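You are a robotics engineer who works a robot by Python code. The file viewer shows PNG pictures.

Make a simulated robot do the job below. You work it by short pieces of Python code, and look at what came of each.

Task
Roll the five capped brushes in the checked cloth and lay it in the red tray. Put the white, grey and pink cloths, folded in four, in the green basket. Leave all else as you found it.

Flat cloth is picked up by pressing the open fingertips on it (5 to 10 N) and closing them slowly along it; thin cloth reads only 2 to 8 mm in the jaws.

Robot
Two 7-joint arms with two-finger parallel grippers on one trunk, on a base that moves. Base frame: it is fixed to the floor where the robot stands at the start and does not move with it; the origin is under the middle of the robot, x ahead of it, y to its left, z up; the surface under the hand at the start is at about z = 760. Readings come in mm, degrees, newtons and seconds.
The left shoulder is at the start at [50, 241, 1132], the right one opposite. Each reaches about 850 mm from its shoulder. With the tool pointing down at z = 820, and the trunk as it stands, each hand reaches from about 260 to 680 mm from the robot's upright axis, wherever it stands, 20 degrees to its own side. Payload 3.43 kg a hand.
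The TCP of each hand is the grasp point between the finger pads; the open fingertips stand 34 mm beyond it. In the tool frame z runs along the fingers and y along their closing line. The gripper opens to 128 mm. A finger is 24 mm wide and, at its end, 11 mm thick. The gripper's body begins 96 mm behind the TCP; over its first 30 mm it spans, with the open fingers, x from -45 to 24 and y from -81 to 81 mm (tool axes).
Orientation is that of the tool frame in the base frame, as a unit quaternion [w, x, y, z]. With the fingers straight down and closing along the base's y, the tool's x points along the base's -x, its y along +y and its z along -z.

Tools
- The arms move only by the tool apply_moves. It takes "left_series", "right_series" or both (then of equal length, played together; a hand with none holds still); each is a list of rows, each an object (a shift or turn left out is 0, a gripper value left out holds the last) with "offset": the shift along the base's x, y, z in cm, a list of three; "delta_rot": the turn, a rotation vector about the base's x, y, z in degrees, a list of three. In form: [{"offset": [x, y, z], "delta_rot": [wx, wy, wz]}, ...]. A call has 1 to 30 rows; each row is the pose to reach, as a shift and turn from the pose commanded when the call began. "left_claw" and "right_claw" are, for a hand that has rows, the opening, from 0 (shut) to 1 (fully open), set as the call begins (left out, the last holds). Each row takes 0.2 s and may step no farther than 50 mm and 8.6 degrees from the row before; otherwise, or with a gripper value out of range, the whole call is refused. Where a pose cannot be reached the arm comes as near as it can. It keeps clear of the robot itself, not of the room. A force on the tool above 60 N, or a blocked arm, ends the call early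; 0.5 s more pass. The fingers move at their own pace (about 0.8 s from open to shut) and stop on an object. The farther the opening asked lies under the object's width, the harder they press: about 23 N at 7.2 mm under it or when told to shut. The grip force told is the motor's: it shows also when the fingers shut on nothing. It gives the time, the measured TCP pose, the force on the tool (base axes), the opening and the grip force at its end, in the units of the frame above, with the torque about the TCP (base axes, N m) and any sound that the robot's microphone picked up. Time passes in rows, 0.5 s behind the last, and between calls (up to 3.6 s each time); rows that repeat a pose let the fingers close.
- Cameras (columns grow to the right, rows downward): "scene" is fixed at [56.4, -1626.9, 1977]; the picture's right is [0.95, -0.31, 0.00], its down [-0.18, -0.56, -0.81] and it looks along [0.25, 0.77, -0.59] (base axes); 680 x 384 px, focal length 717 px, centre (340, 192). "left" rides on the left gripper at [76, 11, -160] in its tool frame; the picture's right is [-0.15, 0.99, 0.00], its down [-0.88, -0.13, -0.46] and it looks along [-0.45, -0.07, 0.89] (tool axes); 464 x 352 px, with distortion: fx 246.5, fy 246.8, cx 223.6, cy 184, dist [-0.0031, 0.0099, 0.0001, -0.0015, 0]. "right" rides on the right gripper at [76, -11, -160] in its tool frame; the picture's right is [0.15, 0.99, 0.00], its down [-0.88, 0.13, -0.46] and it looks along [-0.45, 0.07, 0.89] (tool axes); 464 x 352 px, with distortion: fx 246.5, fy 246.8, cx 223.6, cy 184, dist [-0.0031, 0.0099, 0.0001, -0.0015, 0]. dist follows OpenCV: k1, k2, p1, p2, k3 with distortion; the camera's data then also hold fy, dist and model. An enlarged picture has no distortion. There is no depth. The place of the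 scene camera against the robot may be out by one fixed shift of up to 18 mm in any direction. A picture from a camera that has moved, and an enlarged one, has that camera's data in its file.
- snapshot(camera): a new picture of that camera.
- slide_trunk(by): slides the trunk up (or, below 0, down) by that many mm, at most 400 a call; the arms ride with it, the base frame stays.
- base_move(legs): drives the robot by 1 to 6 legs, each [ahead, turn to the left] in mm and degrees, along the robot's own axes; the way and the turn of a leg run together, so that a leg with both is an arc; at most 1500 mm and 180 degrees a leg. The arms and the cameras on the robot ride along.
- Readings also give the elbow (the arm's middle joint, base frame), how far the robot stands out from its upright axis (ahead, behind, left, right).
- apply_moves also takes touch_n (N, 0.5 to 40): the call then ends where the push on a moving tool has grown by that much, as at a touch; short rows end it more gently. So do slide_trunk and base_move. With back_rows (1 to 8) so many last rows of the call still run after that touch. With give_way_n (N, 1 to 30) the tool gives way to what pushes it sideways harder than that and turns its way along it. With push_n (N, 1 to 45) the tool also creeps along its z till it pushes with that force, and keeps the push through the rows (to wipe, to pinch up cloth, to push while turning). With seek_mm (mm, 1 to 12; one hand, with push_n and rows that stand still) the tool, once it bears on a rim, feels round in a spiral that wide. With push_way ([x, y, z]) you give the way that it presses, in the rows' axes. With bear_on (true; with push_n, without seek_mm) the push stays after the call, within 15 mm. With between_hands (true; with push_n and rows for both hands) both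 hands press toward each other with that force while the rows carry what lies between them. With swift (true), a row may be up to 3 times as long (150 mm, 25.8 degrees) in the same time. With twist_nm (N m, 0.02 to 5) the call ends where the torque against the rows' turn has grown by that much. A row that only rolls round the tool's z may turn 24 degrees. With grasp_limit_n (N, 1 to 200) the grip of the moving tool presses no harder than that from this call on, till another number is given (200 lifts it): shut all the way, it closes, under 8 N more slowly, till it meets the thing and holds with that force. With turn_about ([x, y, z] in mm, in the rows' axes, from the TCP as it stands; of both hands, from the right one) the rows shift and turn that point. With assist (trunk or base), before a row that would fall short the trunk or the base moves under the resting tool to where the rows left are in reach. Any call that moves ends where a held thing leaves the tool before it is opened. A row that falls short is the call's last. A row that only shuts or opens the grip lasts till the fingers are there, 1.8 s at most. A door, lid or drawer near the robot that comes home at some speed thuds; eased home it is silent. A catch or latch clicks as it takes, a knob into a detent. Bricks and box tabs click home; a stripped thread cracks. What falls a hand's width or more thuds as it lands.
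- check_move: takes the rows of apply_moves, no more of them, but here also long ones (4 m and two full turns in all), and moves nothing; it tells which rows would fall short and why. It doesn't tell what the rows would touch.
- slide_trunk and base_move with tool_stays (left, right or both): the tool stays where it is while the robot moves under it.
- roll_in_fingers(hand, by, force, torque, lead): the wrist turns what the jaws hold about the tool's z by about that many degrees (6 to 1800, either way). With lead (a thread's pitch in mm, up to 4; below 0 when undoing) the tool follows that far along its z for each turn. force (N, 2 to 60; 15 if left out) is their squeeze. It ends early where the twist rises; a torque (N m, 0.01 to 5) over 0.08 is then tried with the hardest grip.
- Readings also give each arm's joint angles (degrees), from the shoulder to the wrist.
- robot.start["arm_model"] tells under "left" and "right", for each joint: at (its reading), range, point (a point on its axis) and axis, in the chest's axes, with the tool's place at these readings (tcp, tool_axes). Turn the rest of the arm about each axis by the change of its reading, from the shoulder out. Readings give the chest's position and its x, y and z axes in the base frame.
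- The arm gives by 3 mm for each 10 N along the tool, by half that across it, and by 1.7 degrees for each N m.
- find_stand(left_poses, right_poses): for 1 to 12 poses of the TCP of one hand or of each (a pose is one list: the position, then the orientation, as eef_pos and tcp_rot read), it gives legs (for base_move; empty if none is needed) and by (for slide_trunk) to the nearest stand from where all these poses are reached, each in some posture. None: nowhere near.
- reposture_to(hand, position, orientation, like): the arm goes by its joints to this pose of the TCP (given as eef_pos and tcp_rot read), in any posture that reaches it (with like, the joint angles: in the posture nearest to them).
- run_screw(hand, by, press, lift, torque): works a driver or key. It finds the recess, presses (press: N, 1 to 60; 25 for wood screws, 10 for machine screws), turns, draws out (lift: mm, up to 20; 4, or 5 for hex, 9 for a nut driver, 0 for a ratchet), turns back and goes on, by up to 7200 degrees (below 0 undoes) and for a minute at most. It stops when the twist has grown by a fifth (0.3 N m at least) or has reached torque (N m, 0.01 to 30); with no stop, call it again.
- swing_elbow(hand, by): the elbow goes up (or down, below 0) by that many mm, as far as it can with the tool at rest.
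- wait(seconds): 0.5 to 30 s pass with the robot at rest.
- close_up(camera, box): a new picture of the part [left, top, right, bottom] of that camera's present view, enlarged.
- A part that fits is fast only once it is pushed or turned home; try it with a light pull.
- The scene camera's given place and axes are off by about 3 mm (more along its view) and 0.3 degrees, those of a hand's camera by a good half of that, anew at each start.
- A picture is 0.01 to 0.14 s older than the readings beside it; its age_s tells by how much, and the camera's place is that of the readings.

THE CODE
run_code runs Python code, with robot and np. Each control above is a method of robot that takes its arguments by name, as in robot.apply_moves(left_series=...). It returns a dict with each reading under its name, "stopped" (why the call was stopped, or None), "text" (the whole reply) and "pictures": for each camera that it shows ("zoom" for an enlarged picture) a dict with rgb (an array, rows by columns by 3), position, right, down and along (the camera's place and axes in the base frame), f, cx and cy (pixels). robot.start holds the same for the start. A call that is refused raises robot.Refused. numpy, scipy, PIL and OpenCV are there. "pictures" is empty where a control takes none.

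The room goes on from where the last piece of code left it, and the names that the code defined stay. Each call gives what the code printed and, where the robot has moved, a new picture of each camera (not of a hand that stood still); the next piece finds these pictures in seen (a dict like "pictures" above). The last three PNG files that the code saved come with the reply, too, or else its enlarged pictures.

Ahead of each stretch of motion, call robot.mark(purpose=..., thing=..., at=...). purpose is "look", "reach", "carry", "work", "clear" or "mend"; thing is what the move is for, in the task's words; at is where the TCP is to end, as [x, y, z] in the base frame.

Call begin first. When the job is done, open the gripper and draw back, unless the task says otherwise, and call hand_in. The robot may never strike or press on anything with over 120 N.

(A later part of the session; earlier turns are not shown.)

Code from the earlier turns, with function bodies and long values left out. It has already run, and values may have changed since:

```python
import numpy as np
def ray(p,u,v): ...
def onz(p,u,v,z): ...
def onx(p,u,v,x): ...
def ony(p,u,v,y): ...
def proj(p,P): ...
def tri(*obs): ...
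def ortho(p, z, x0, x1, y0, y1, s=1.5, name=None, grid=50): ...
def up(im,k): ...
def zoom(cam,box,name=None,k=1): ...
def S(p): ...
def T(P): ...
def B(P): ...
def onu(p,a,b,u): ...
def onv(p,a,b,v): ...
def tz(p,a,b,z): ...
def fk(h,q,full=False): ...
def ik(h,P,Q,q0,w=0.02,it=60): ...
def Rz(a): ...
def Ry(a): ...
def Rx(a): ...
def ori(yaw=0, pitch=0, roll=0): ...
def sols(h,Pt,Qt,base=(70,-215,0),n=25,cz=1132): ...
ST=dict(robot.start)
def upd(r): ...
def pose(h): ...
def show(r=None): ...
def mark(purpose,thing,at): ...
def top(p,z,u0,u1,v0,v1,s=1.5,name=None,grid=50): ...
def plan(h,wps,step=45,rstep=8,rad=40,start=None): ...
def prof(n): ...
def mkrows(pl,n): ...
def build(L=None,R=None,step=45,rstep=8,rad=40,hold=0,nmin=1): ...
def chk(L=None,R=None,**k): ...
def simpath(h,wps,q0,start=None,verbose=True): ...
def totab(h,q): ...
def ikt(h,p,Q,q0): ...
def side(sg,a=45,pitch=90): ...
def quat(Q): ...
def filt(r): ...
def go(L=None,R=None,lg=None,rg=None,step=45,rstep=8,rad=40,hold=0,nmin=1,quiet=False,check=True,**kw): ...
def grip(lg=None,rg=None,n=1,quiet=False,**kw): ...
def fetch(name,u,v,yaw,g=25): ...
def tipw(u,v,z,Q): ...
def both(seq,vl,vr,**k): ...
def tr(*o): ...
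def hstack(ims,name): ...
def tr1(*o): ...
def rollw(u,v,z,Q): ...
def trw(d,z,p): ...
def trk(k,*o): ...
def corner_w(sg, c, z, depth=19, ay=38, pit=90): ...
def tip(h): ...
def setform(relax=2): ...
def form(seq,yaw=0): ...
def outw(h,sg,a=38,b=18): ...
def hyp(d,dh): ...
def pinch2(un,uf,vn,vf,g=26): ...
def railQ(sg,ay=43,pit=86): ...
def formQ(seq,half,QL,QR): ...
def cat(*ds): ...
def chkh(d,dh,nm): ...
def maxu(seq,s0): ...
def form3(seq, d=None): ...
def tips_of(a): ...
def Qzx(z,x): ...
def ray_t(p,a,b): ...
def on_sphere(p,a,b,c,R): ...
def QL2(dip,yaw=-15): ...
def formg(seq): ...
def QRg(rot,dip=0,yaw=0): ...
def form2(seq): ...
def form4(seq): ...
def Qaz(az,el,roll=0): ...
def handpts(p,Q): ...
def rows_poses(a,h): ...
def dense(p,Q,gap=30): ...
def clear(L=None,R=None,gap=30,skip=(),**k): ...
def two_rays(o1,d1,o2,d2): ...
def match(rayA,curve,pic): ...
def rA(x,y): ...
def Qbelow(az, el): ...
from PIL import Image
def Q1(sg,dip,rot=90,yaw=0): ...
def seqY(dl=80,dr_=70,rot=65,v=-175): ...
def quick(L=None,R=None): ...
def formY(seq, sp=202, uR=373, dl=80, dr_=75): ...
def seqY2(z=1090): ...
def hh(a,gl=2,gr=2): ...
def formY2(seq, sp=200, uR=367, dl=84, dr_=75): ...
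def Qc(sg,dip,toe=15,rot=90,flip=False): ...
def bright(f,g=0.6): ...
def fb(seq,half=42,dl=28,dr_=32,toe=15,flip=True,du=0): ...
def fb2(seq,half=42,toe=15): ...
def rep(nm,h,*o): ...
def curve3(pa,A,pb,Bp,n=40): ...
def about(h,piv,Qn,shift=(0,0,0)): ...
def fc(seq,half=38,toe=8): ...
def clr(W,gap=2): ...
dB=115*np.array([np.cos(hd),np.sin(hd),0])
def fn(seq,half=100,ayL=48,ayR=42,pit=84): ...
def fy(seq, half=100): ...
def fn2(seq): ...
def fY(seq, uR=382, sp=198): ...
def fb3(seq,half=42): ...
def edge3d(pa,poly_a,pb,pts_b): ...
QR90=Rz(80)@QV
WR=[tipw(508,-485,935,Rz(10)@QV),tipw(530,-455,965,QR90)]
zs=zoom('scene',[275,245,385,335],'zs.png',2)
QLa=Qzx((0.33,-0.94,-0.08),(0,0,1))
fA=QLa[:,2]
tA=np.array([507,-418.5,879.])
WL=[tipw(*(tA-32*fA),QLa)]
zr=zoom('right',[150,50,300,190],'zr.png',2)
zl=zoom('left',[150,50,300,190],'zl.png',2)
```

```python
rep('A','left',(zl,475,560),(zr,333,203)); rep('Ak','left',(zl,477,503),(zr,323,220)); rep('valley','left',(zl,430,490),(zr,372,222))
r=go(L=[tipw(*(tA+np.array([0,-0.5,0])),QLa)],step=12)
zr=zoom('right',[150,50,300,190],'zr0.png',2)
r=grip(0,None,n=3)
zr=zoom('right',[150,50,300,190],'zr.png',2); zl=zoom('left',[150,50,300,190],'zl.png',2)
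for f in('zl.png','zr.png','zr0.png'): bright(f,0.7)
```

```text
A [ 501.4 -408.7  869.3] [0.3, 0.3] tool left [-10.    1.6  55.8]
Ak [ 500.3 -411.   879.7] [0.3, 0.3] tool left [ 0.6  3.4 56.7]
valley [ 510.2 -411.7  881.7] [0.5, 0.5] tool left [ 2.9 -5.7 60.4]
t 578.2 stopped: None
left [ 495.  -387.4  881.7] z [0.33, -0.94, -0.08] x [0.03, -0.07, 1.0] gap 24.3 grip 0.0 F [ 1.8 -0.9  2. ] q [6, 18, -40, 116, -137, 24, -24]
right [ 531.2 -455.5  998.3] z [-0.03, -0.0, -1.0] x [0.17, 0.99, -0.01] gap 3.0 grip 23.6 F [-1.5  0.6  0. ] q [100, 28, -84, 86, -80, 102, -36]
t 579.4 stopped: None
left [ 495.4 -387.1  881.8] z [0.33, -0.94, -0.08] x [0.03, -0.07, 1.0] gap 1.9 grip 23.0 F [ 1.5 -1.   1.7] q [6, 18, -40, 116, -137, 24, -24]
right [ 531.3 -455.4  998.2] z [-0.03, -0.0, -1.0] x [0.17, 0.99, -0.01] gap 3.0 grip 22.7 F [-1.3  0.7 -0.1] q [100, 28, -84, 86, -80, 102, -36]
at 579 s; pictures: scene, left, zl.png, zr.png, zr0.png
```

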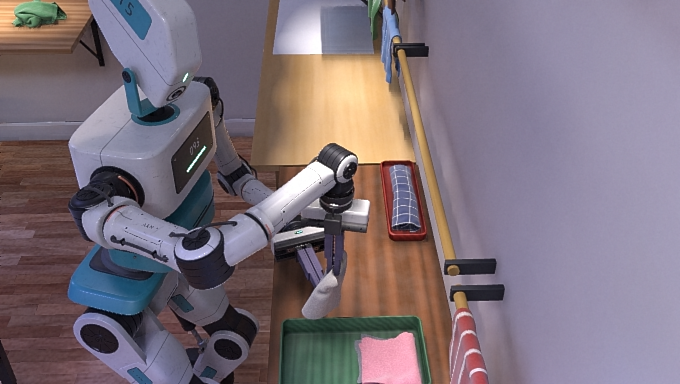

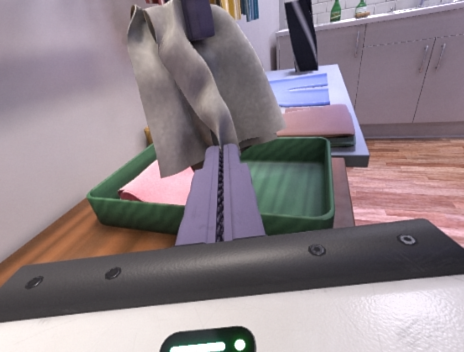

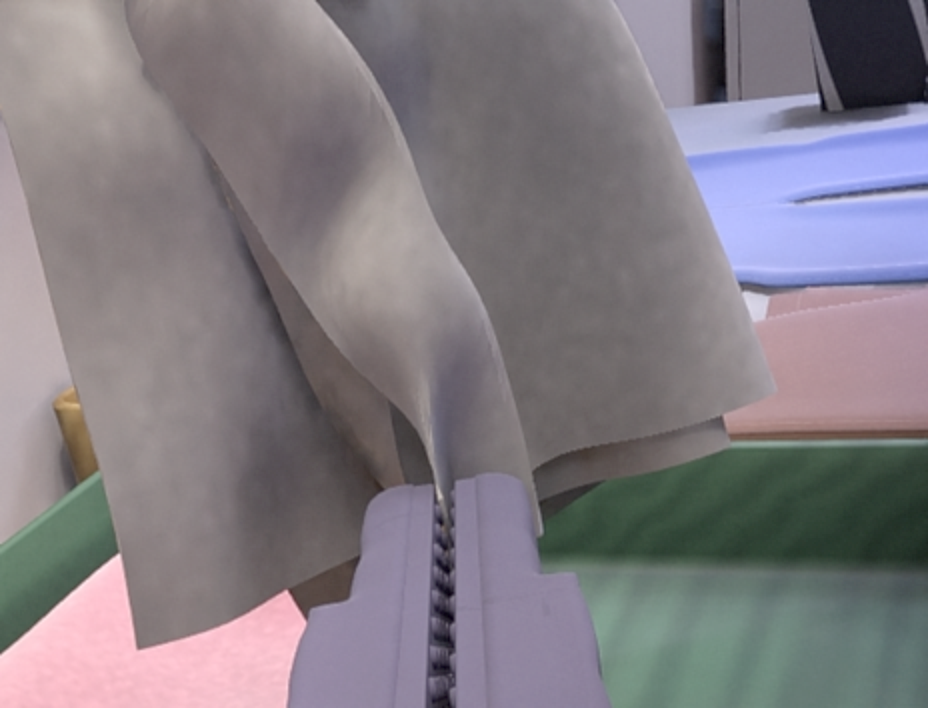

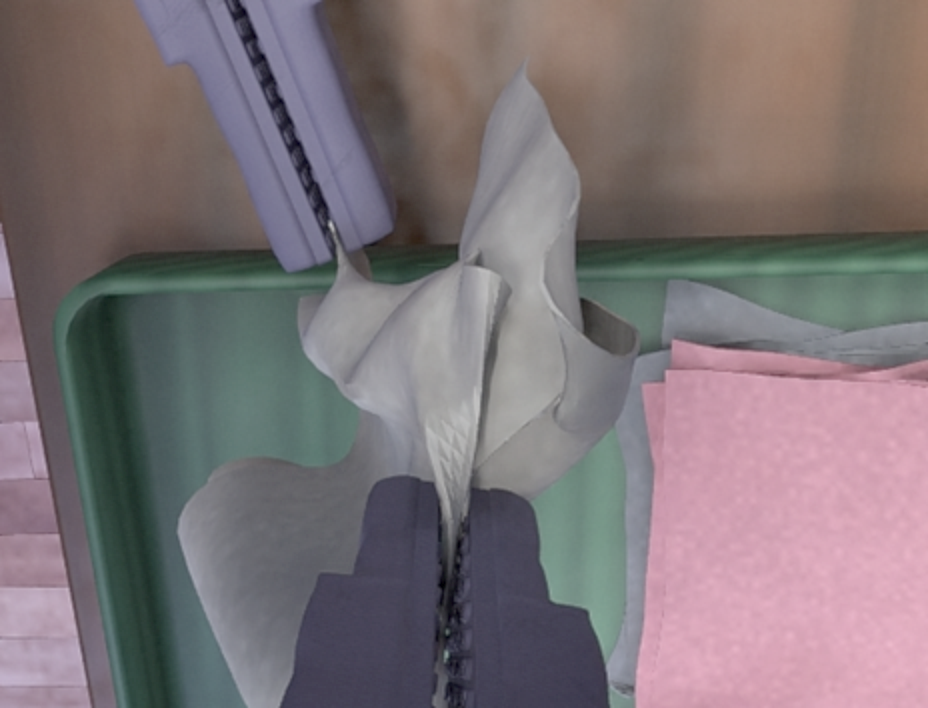

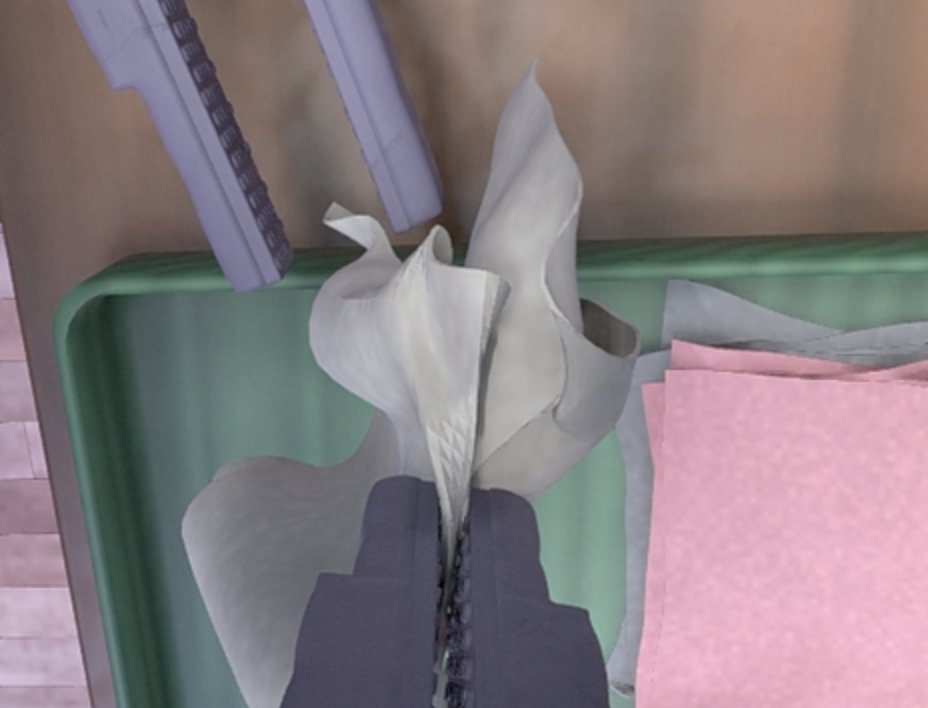

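```python
WL=[tipw(492,-392,902,QLa)]
print(hh(build(WL,[pose('right')],step=12),2,3))
mark('mend','white cloth',WL[-1][0])
r=go(L=WL,step=12)
zr=zoom('right',[140,30,300,190],'zr.png',2); zl=zoom('left',[130,20,320,190],'zl.png',2)
for f in('zl.png','zr.png'): bright(f,0.7)
```

```text
[76, 74, 74, 74, 75]
t 580.6 stopped: None
left [ 481.  -359.7  904.9] z [0.34, -0.94, -0.08] x [0.02, -0.07, 1.0] gap 1.9 grip 23.0 F [ 0.7 -2.9  1.3] q [1, 20, -36, 124, -139, 28, -21]
right [ 531.2 -455.5  998.2] z [-0.03, -0.0, -1.0] x [0.17, 0.99, -0.01] gap 3.0 grip 23.1 F [-1.3  0.7  0. ] q [100, 28, -84, 86, -80, 102, -36]
at 581 s; pictures: scene, left, zl.png, zr.png
```

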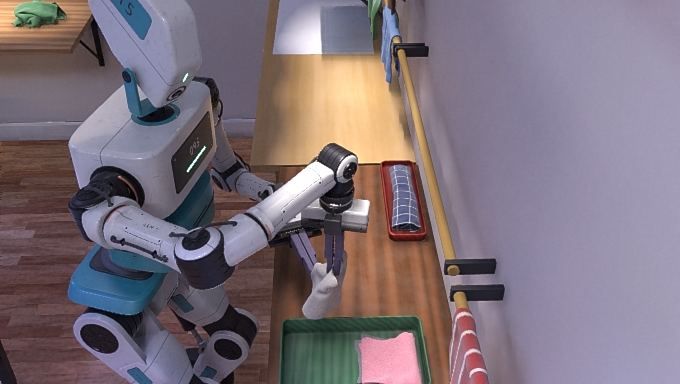

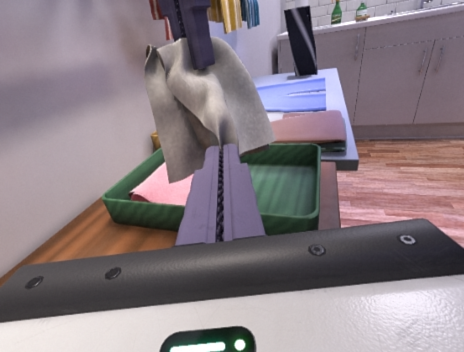

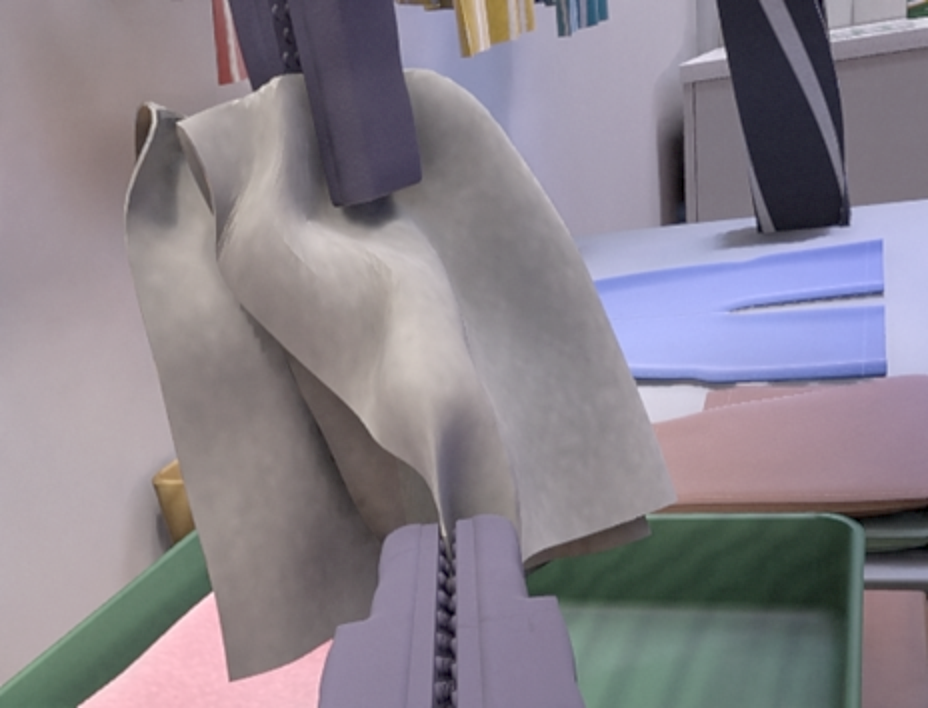

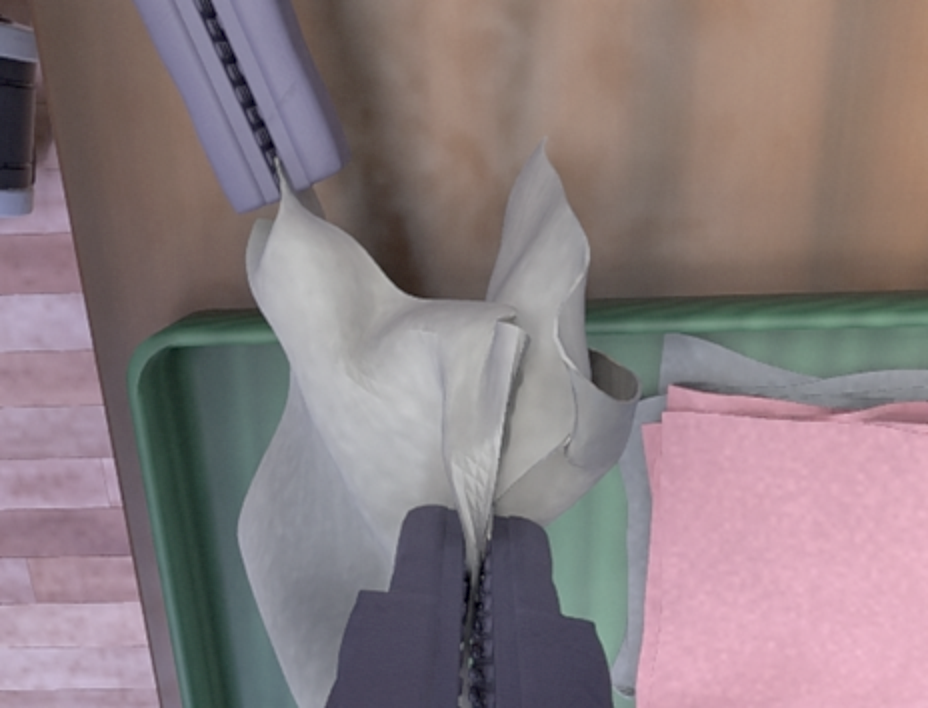

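```python
print(dB)
def sh(W,d): return [(p+np.array(d,float),Q) for p,Q in W]
QLg=Qc(1,25,15,90,True)
for u,v in ((520,-300),(560,-280),(480,-300)):
    WLh=[tipw(495,-370,1060,Qzx((0.3,-0.93,-0.2),(-0.5,0,0.85))),tipw(u,v,1270,QLg)]
    print(u,v,quick(sh(WLh,(0,0,-100)),[tipw(520,-520,1000,QR90),tipw(430,-520,930,Qc(-1,10,30))])[:300])
```

```text
[110.7 -31.1   0. ]
520 -300 every row is in reach
560 -280 every row is in reach
480 -300 every row is in reach
at 581 s; pictures: scene
```

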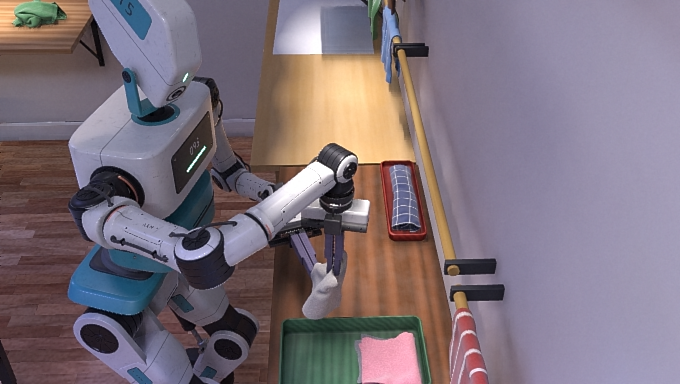

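```python
for stand,d in (('front',(0,0,-100)),('back',(110.7,-31.1,-100))):
    for c in ((500,-300,1035),(440,-270,1035)):
        res=[]
        for az in (210,180,150,120,90,60,30,0):
            Qb=Qbelow(az,35)
            W=sh([tipw(c[0]-20,c[1]-160,1030,Qc(-1,10,30)),tipw(*c,Qb)],d)
            try: t=quick(None,W)
            except Exception as e: t=str(e)
            res.append((az,'ok' if 'every row' in t else 'alt' if 'another posture' in t and 'no other' not in t else 'no'))
        print(stand,c,res)
print(np.round(Qbelow(30,42),2)); print(t)
```

```text
front (500, -300, 1035) [(210, 'no'), (180, 'alt'), (150, 'ok'), (120, 'ok'), (90, 'alt'), (60, 'alt'), (30, 'no'), (0, 'no')]
front (440, -270, 1035) [(210, 'alt'), (180, 'alt'), (150, 'ok'), (120, 'alt'), (90, 'no'), (60, 'no'), (30, 'no'), (0, 'no')]
back (500, -300, 1035) [(210, 'no'), (180, 'no'), (150, 'alt'), (120, 'ok'), (90, 'alt'), (60, 'alt'), (30, 'no'), (0, 'no')]
back (440, -270, 1035) [(210, 'no'), (180, 'alt'), (150, 'ok'), (120, 'ok'), (90, 'alt'), (60, 'alt'), (30, 'no'), (0, 'no')]
[[ 0.9 -0.2  0.4]
 [ 0.4  0.7 -0.6]
 [-0.1  0.7  0.7]]
right hand would fall short: row 2 (row 2: the arm would meet the robot's body; short by 78.0 mm and 80.0 degrees; no clear posture reaches the last pose from here; with assist the robot looks for a place from which the rows are in reach)
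at 581 s; pictures: scene
```

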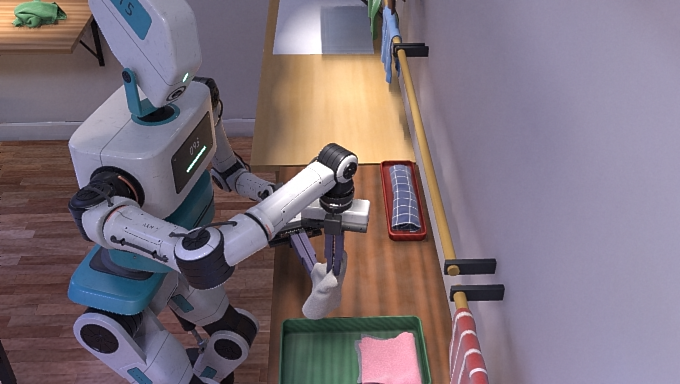

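```python
def QbR(a,el,xz=-0.2):
    a_,e=np.radians(a),np.radians(el)
    return Qzx((np.cos(a_)*np.cos(e),np.sin(a_)*np.cos(e),np.sin(e)),(np.sin(a_),-np.cos(a_),xz))
for stand,d in (('front',(0,0,-100)),('back',(110.7,-31.1,-100))):
    for c in ((540,-330,1035),(480,-300,1035),(430,-300,1035)):
        res=[]
        for a in (0,20,40,60,80,100):
            W=sh([tipw(c[0]-10,c[1]-150,1040,Qc(-1,25,25)),tipw(*c,QbR(a,35))],d)
            try: t=quick(None,W)
            except Exception as e: t=str(e)
            res.append((a,'ok' if 'every row' in t else 'no' if 'no clear posture' in t or 'no posture' in t else 'alt'))
        print(stand,c,res)
print(t)
```

```text
front (540, -330, 1035) [(0, 'ok'), (20, 'ok'), (40, 'ok'), (60, 'ok'), (80, 'ok'), (100, 'alt')]
front (480, -300, 1035) [(0, 'ok'), (20, 'ok'), (40, 'ok'), (60, 'ok'), (80, 'ok'), (100, 'ok')]
front (430, -300, 1035) [(0, 'no'), (20, 'ok'), (40, 'ok'), (60, 'ok'), (80, 'ok'), (100, 'ok')]
back (540, -330, 1035) [(0, 'ok'), (20, 'ok'), (40, 'ok'), (60, 'ok'), (80, 'alt'), (100, 'no')]
back (480, -300, 1035) [(0, 'ok'), (20, 'ok'), (40, 'ok'), (60, 'ok'), (80, 'ok'), (100, 'alt')]
back (430, -300, 1035) [(0, 'ok'), (20, 'ok'), (40, 'ok'), (60, 'ok'), (80, 'ok'), (100, 'alt')]
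right hand would fall short: row 2 (row 2: joint 6 at its end (1 is at the shoulder); short by 5.0 mm and 2.0 degrees; the last pose is in reach with the trunk moved by -100.0 mm; with assist the robot looks for a place from which the rows are in reach)
at 581 s; pictures: scene
```

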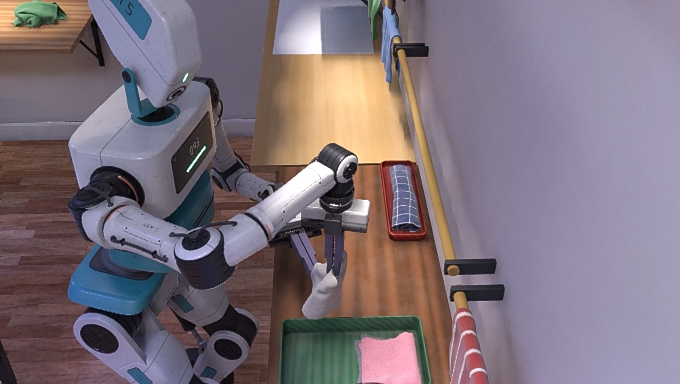

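```python
for c in ((520,-320,1030),):
    res=[]
    for a in (0,20,40,60,80,100):
        W=[tipw(c[0]-10,c[1]-150,1040,Qc(-1,25,25)),tipw(*c,QbR(a,35))]
        t=quick(None,W); res.append((a,'ok' if 'every row' in t else 'no' if 'no clear posture' in t or 'no posture' in t else 'alt'))
    print(c,res)
WL=[tipw(500,-345,960,QLa),tipw(530,-305,1120,Qzx((0.3,-0.93,-0.22),(-0.5,0,0.85))),tipw(555,-285,1268,QLg)]
WR=[tipw(531,-462,1000,QR90),tipw(510,-500,1010,Rz(35)@Qc(-1,60,10)),tipw(455,-480,1020,Qc(-1,15,35))]
a=build(WL,WR,step=40); print(len(a['left_series']),hh(a,2,30)); print(robot.check_move(**a)['text']); clear(WL,WR,30,skip=('pink',),step=40)
print(np.round(tips_of(a)['left'])); print(np.round(tips_of(a)['right']))
```

```text
(520, -320, 1030) [(0, 'ok'), (20, 'ok'), (40, 'ok'), (60, 'ok'), (80, 'ok'), (100, 'ok')]
19 [86, 100, 105, 112, 122, 137, 152, 161, 170, 186, 202, 219, 230, 240, 252, 266, 279, 290, 296]
every row is in reach
left {}
right {}
[[ 494. -381.  916.]
 [ 497. -362.  940.]
 [ 502. -347.  967.]
 [ 506. -338.  990.]
 [ 511. -330. 1019.]
 [ 516. -323. 1048.]
 [ 522. -316. 1077.]
 [ 527. -309. 1106.]
 [ 531. -305. 1128.]
 [ 533. -302. 1143.]
 [ 536. -300. 1159.]
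 [ 538. -298. 1174.]
 [ 541. -296. 1189.]
 [ 543. -294. 1204.]
 [ 546. -292. 1219.]
 [ 549. -290. 1234.]
 [ 551. -288. 1249.]
 [ 554. -286. 1261.]
 [ 555. -285. 1268.]]
[[ 530. -461.  985.]
 [ 527. -471.  997.]
 [ 524. -473. 1000.]
 [ 522. -477. 1002.]
 [ 519. -481. 1004.]
 [ 516. -485. 1005.]
 [ 512. -489. 1006.]
 [ 507. -491. 1007.]
 [ 502. -492. 1008.]
 [ 498. -491. 1009.]
 [ 494. -490. 1010.]
 [ 490. -488. 1012.]
 [ 485. -486. 1013.]
 [ 479. -484. 1014.]
 [ 473. -482. 1015.]
 [ 468. -481. 1017.]
 [ 462. -480. 1018.]
 [ 458. -480. 1019.]
 [ 455. -480. 1020.]]
at 581 s; pictures: scene
```

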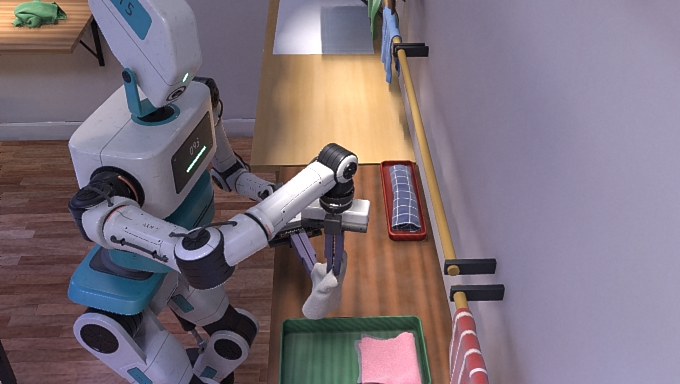

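```python
mark('mend','white cloth',WL[-1][0])
d=np.array([3,45,35.])
r=go(L=[(pose('left')[0]+d,pose('left')[1])],R=[(pose('right')[0]+d,pose('right')[1])],rg=32,step=20,nmin=4,quiet=True)
print(ST['right_finger_gap'],ST['left_finger_gap'])
WL=[tipw(503,-315,985,QLa),tipw(530,-295,1120,Qzx((0.3,-0.93,-0.22),(-0.5,0,0.85))),tipw(555,-285,1268,QLg)]
WR=[tipw(533,-435,1020,QR90),tipw(510,-490,1020,Rz(35)@Qc(-1,60,10)),tipw(455,-480,1020,Qc(-1,15,35))]
print(min(hh(build(WL,WR,step=40),2,32)))
r=go(L=WL,R=WR,step=40)
pl=robot.snapshot(camera='left')['pictures']['left']; pr=robot.snapshot(camera='right')['pictures']['right']
Image.fromarray(up(pl['rgb'],2)).save('l.png'); Image.fromarray(up(pr['rgb'],2)).save('r.png'); zs=zoom('scene',[230,90,450,330],'zs.png',2)
```

```text
32.3 1.9
87
t 586.4 stopped: None
left [ 547.6 -255.  1282.2] z [0.24, -0.87, -0.42] x [-0.96, -0.26, 0.0] gap 1.5 grip 22.9 F [ 1.2 -0.7 -2.4] q [87, 35, -29, 108, -89, 84, -76]
right [ 436.4 -507.6 1028.6] z [0.56, 0.79, -0.26] x [0.82, -0.58, -0.0] gap 32.3 grip 0.0 F [-0.6  3.9 -0.6] q [81, 91, -87, 121, -20, 40, 9]
at 587 s; pictures: scene, right, left, l.png, r.png, zs.png
```

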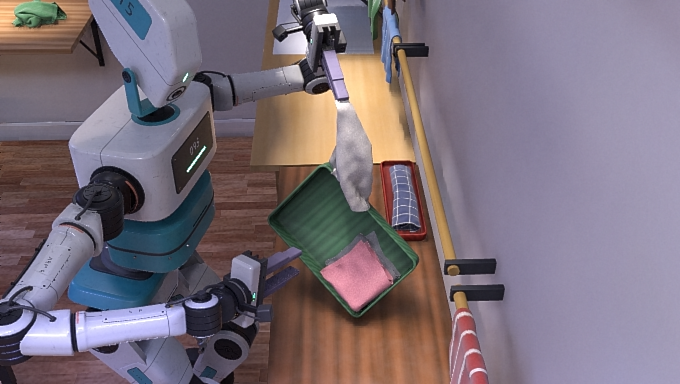

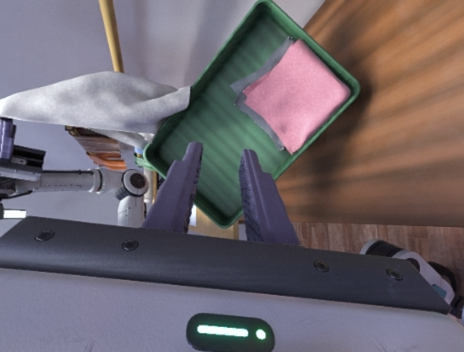

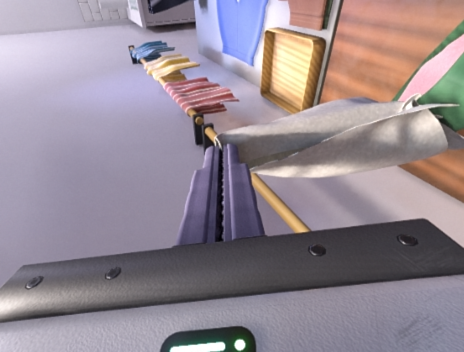

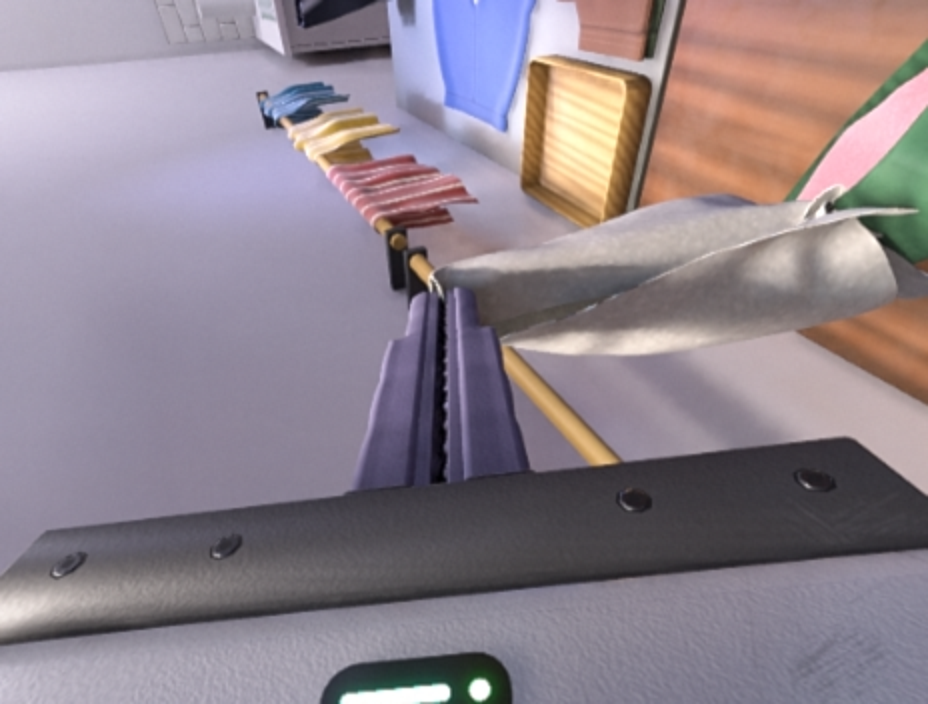

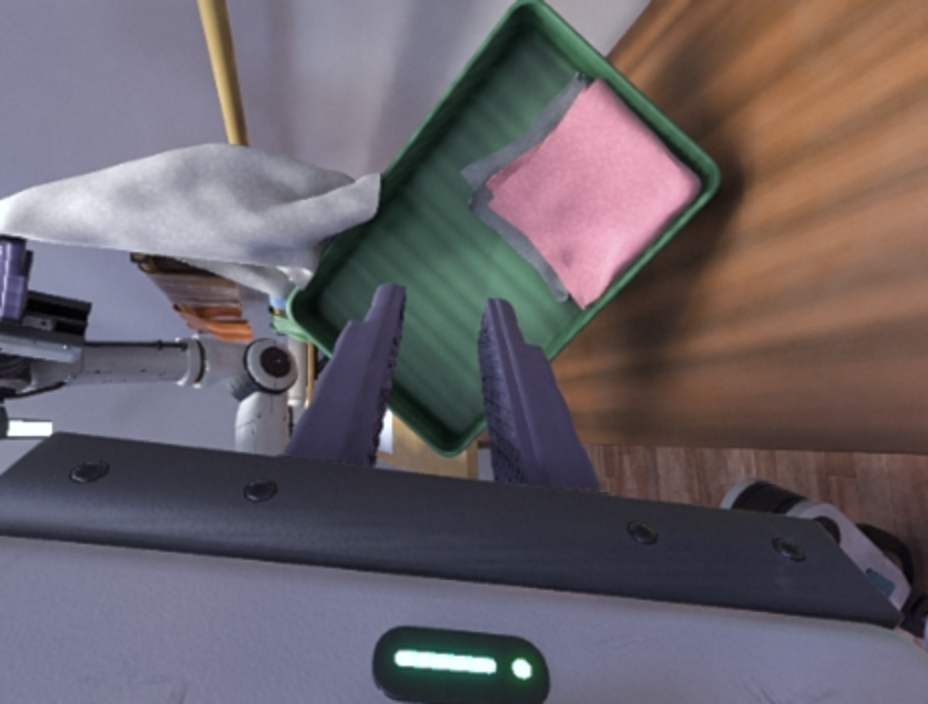

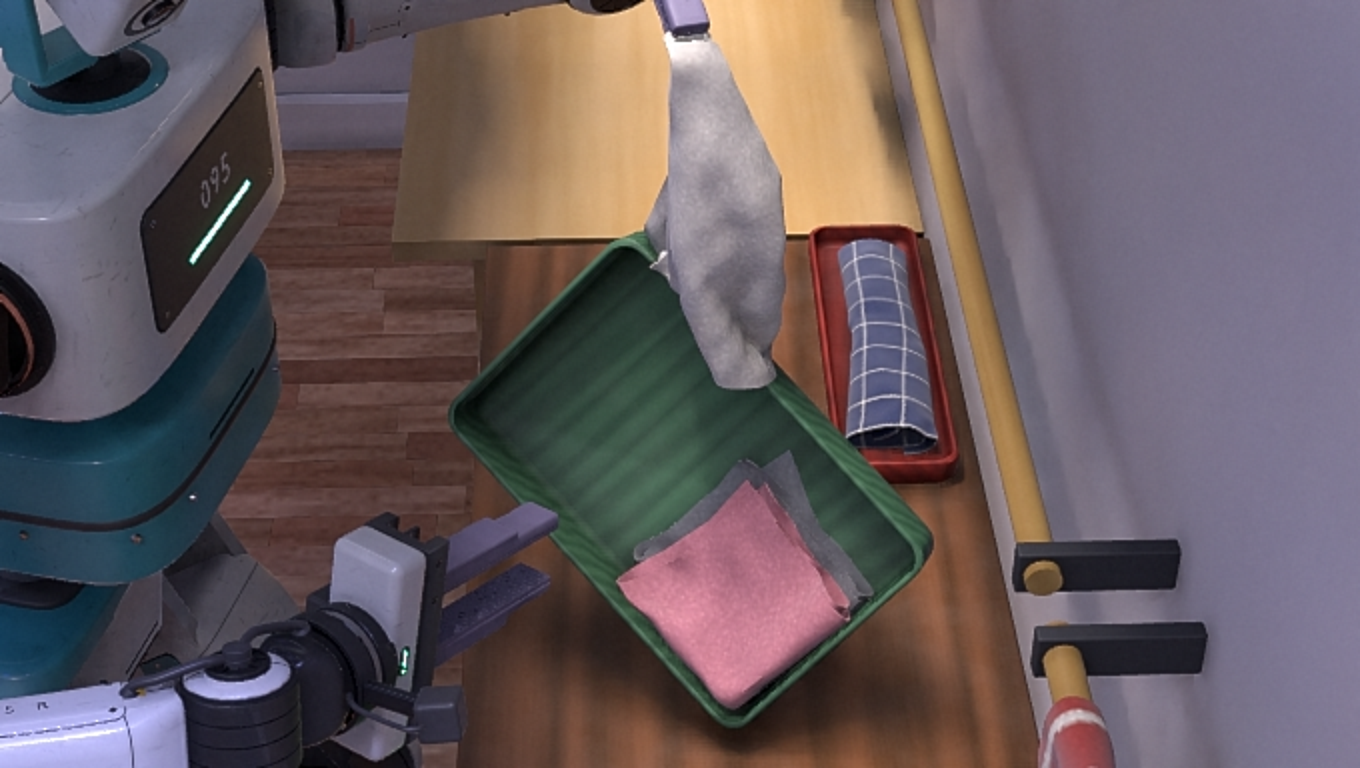

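```python
Cs={}
for nm,a,b in (('NL',(288,308),(626,238)),('NR',(450,456),(449,417)),('FL',(527,-2),(934,541)),('FR',(721,180),(736,727))):
    X,e=tr((pr,*a),(S(zs),*b)); Cs[nm]=X; print(nm,np.round(X,1),e)
print([round(np.linalg.norm(Cs[a]-Cs[b])) for a,b in (('NL','NR'),('FL','FR'),('NL','FL'),('NR','FR'))])
print('snag',tr((pr,305,275),(S(zs),655,266)))
print(tip('left'))
z1=zoom('right',[115,80,215,175],'zr.png',2); z2=zoom('left',[370,70,464,170],'zl.png',2); z3=zoom('scene',[305,140,395,225],'zs.png',2)
for f in('zl.png','zr.png','zs.png'): bright(f,0.75)
```

```text
NL [ 513.5 -242.5 1088.3] [1.2, 1.2]
NR [ 384.6 -271.3  957. ] [1.1, 1.1]
FL [ 721.3 -377.8  920.7] [1.8, 1.8]
FR [ 584.4 -406.9  779.9] [2.9, 2.9]
[186, 199, 299, 299]
snag (array([ 535.1, -261.3, 1075.8]), [3.5, 3.5])
[ 555.7 -284.8 1267.8]
at 587 s; pictures: zl.png, zr.png, zs.png
```

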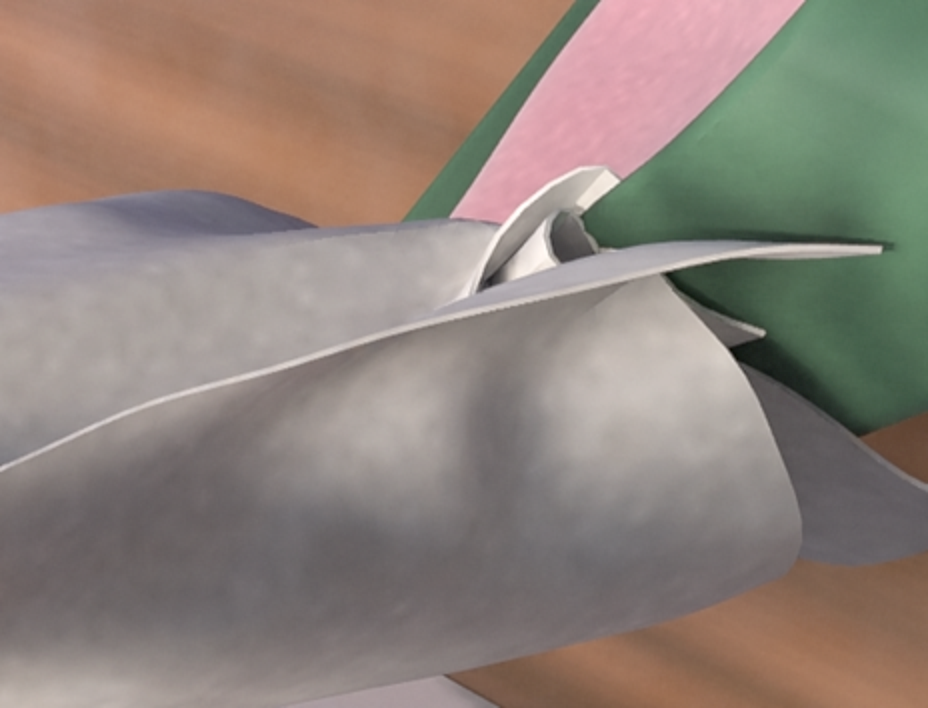

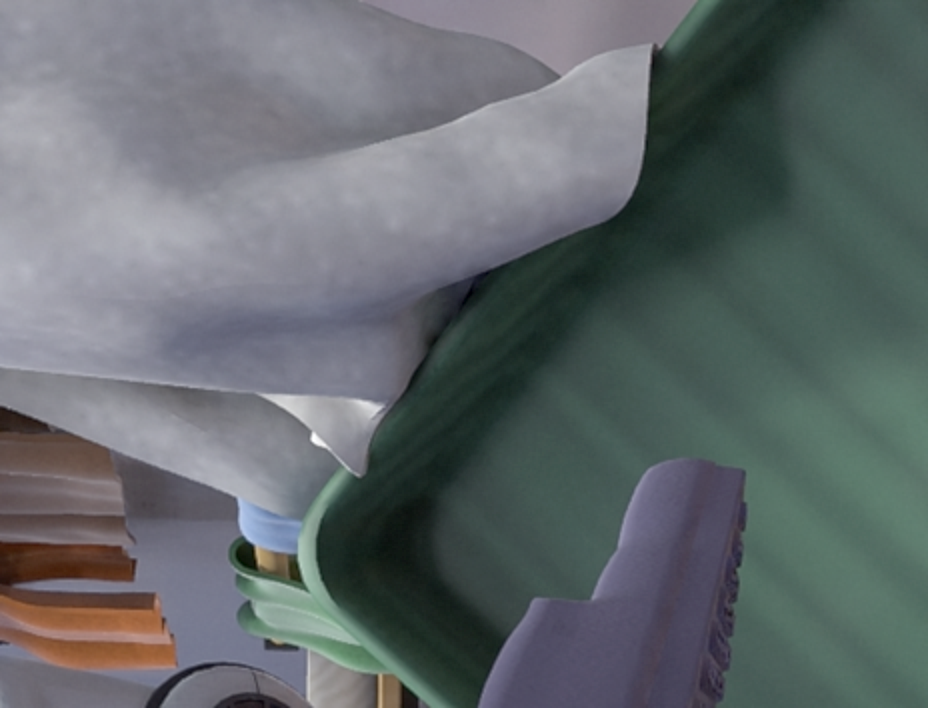

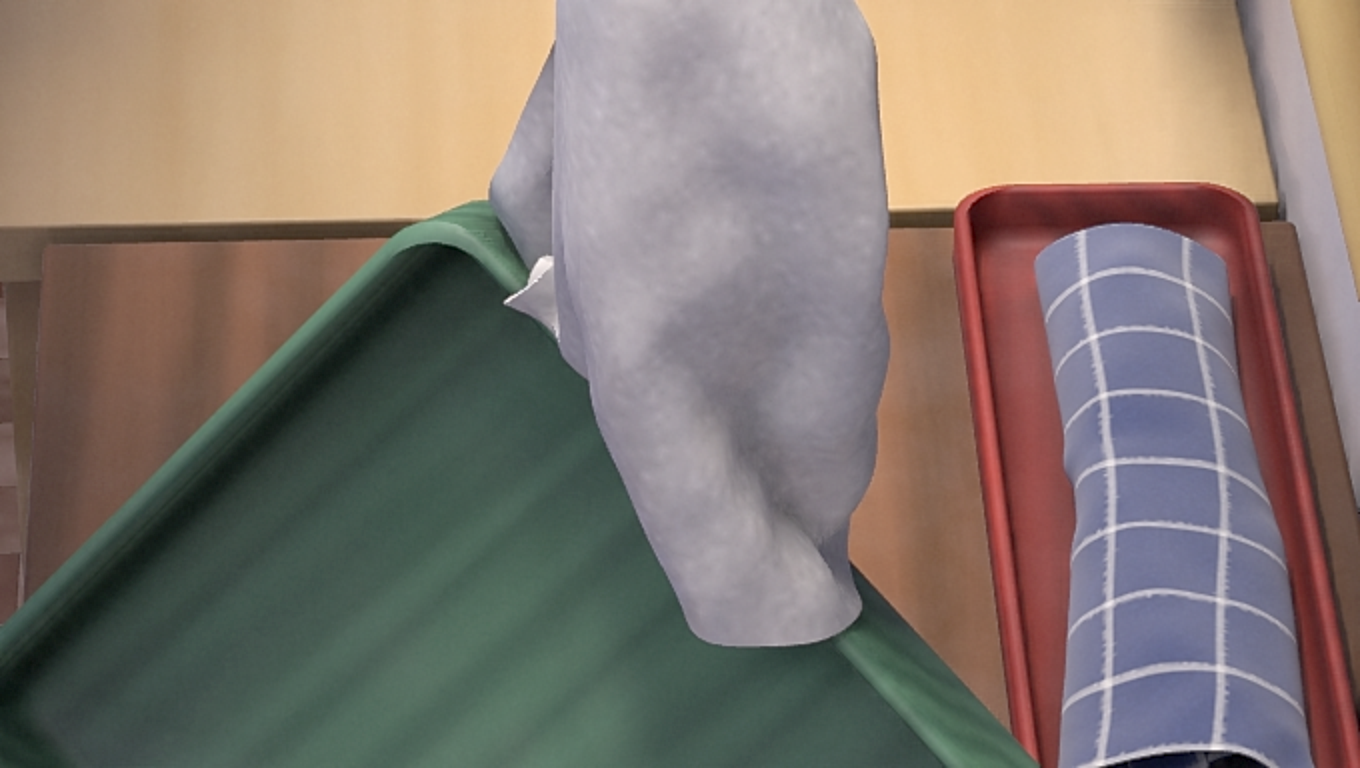

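```python
e1=(Cs['FL']+Cs['FR']-Cs['NL']-Cs['NR']); e1/=np.linalg.norm(e1); e2=(Cs['NL']+Cs['FL']-Cs['NR']-Cs['FR']); e2-=e1*(e2@e1); e2/=np.linalg.norm(e2); nn=np.cross(e1,e2)
Pv=Cs['FR']-44*nn+6*(e2-e1); Sn=np.array([535.,-261,1076]); print('n',np.round(nn,2),'pivot',np.round(Pv),'snag in basket',np.round([(Sn-Pv)@e for e in(e1,e2,nn)]))
Pv[2]=760; Rr=np.linalg.norm(Sn-Pv); th0=np.degrees(np.arcsin((Sn-Pv)[2]/Rr)); az0=np.degrees(np.arctan2((Sn-Pv)[1],(Sn-Pv)[0])); print(Rr,th0,az0)
off0=tip('left')-Sn; print(off0)
def arc(ths):
    W=[]
    for th in ths:
        k=min(1,(th0-th)/(th0-20)); az=az0+(108-az0)*k; t=np.radians(th); a=np.radians(az)
        s=Pv+Rr*np.array([np.cos(t)*np.cos(a),np.cos(t)*np.sin(a),np.sin(t)])
        o=off0*(1-k)+np.array([6,-18,193])*k
        W.append(tipw(*(s+o),Rz(12*k)@QLg))
    return W
WL=arc([62,55,48,41,34,27,20])
print(np.round([p+34*Q[:,2] for p,Q in WL+arc([14,8])]))
a=build(WL,None,step=22); print(len(a['left_series']),robot.check_move(**a)['text']); print(quick(WL+arc([14,8,3]),None))
```

```text
n [-0.2 -0.9  0.4] pivot [ 595. -365.  769.] snag in basket [-264.  190.   50.]
337.85910855901636 69.27684627707224 119.9791470788774
[ 20.7 -23.8 191.8]
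[[ 538. -248. 1250.]
 [ 525. -213. 1229.]
 [ 514. -181. 1203.]
 [ 507. -150. 1174.]
 [ 503. -123. 1142.]
 [ 501. -100. 1106.]
 [ 503.  -81. 1069.]
 [ 499.  -71. 1035.]
 [ 497.  -64. 1000.]]
15 every row is in reach
every row is in reach
at 587 s; pictures: scene
```

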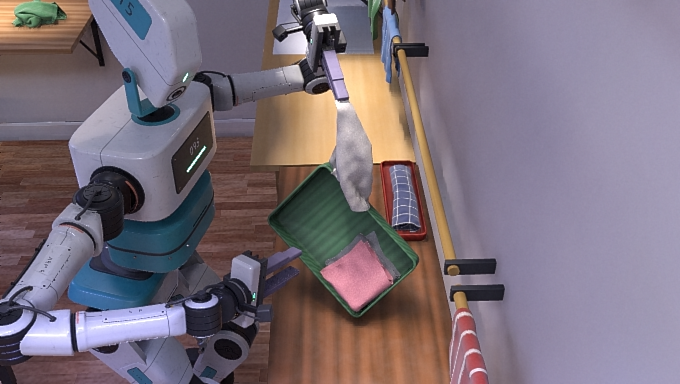

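```python
def arc(ths):
    W=[]
    for th in ths:
        k=min(1,(th0-th)/(th0-20)); az=az0+(109-az0)*k; t=np.radians(th); a=np.radians(az)
        s=Pv+Rr*np.array([np.cos(t)*np.cos(a),np.cos(t)*np.sin(a),np.sin(t)])
        o=off0*(1-k)+np.array([14,-36,190])*k
        W.append(tipw(*(s+o),Rz(12*k)@QLg))
    return W
WL=arc([62,55,48,41,35])
mark('mend','green basket',arc([8])[0][0])
r=go(L=WL,step=20)
pl=robot.snapshot(camera='left')['pictures']['left']; pr=robot.snapshot(camera='right')['pictures']['right']
Image.fromarray(up(pr['rgb'],2)).save('r.png'); zs=zoom('scene',[230,90,450,330],'zs.png',2)
```

```text
t 589.7 stopped: None
left [ 493.2 -112.  1157.9] z [0.36, -0.83, -0.42] x [-0.92, -0.39, -0.01] gap 1.5 grip 22.6 F [ 1.3 -1.2 -0.4] q [35, 60, 17, 139, -77, 80, -80]
right [ 436.4 -507.5 1028.8] z [0.55, 0.79, -0.26] x [0.82, -0.58, -0.0] gap 32.3 grip 0.0 F [-0.1  4.1 -1.1] q [81, 91, -87, 121, -20, 40, 9]
at 590 s; pictures: scene, left, r.png, zs.png
```

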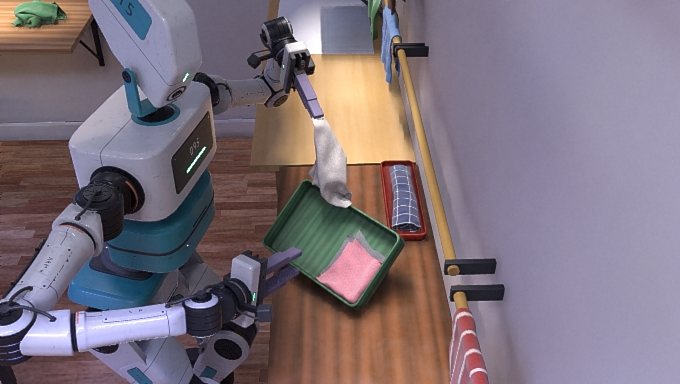

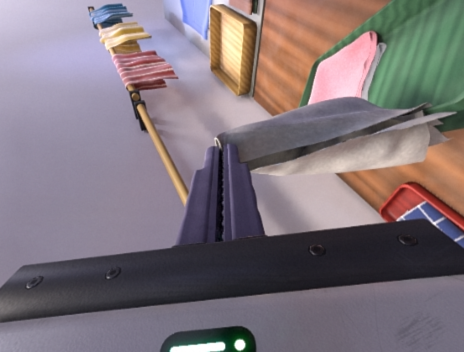

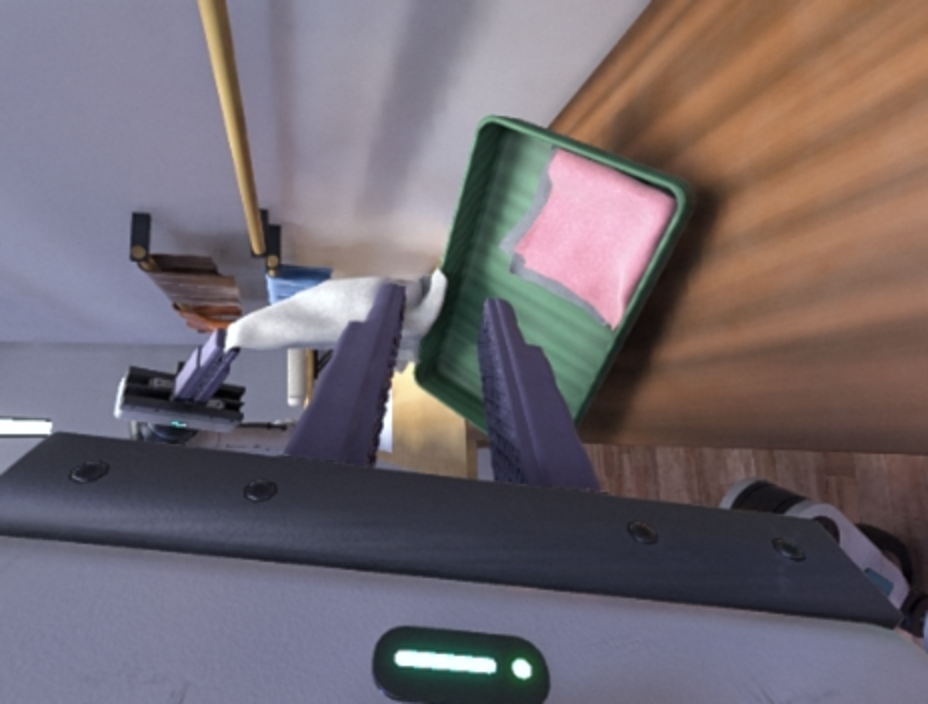

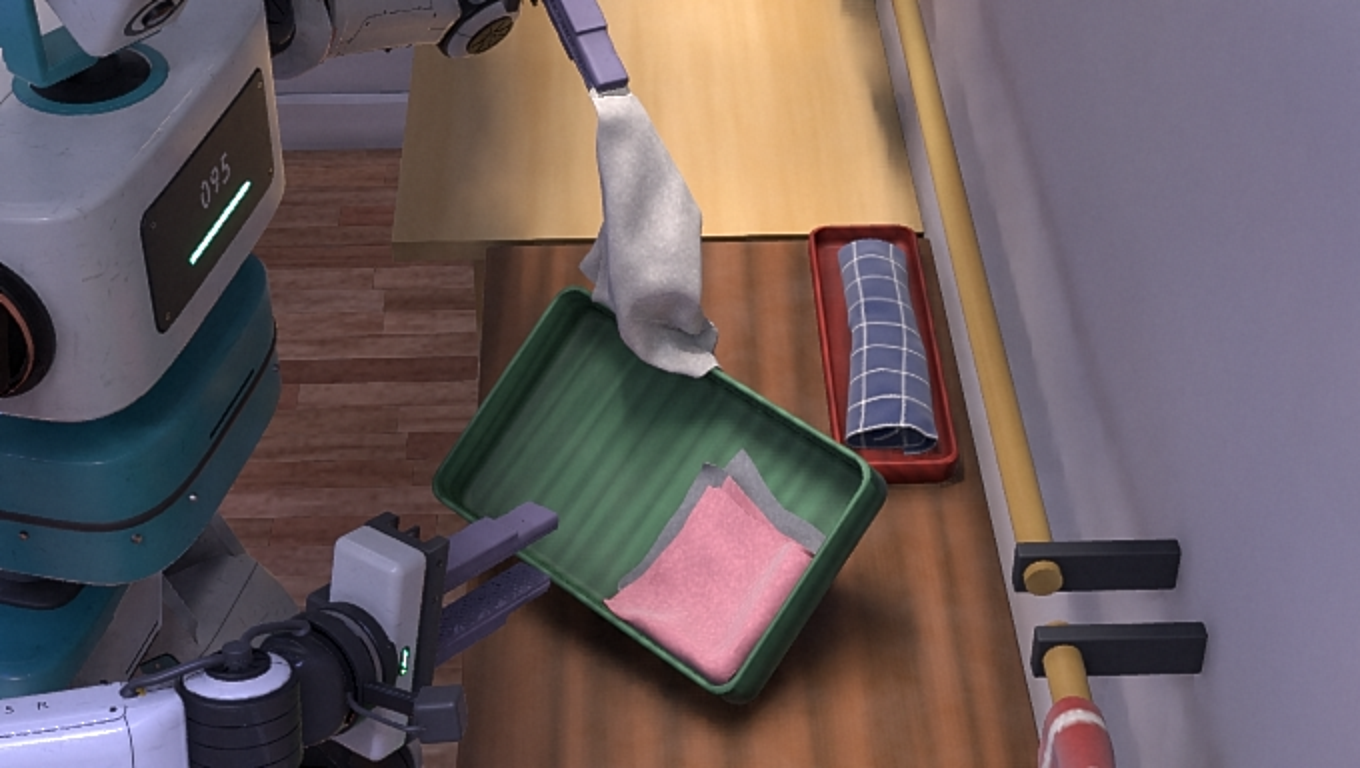

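```python
WL=arc([28,21,15,10,6,3])
a=build(WL,None,step=15); print(len(a['left_series']),robot.check_move(**a)['text'])
r=go(L=WL,step=15)
pl=robot.snapshot(camera='left')['pictures']['left']; pr=robot.snapshot(camera='right')['pictures']['right']
Image.fromarray(up(pl['rgb'],2)).save('l.png'); Image.fromarray(up(pr['rgb'],2)).save('r.png'); zs=zoom('scene',[230,120,450,330],'zs.png',2)
```

```text
14 left hand would fall short: row 6, 7, 8, 9, 10, 11, 12, 13, 14 (row 6: joint 4 at its end (1 is at the shoulder); short by 8.0 mm and 1.0 degrees; the last pose is in reach with the trunk moved by 50.0 mm; with assist the robot looks for a place from which the rows are in reach)
Traceback (most recent call last):
  File "code353", line 3, in <module>
    r=go(L=WL,step=15)
  File "code21", line 10, in go
    if 'every row is in reach' not in t: raise RuntimeError(t)
                                         ^^^^^^^^^^^^^^^^^^^^^
RuntimeError: left hand would fall short: row 6, 7, 8, 9, 10, 11, 12, 13, 14 (row 6: joint 4 at its end (1 is at the shoulder); short by 8.0 mm and 1.0 degrees; the last pose is in reach with the trunk moved by 50.0 mm; with assist the robot looks for a place from which the rows are in reach)
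at 591 s; pictures: scene
```

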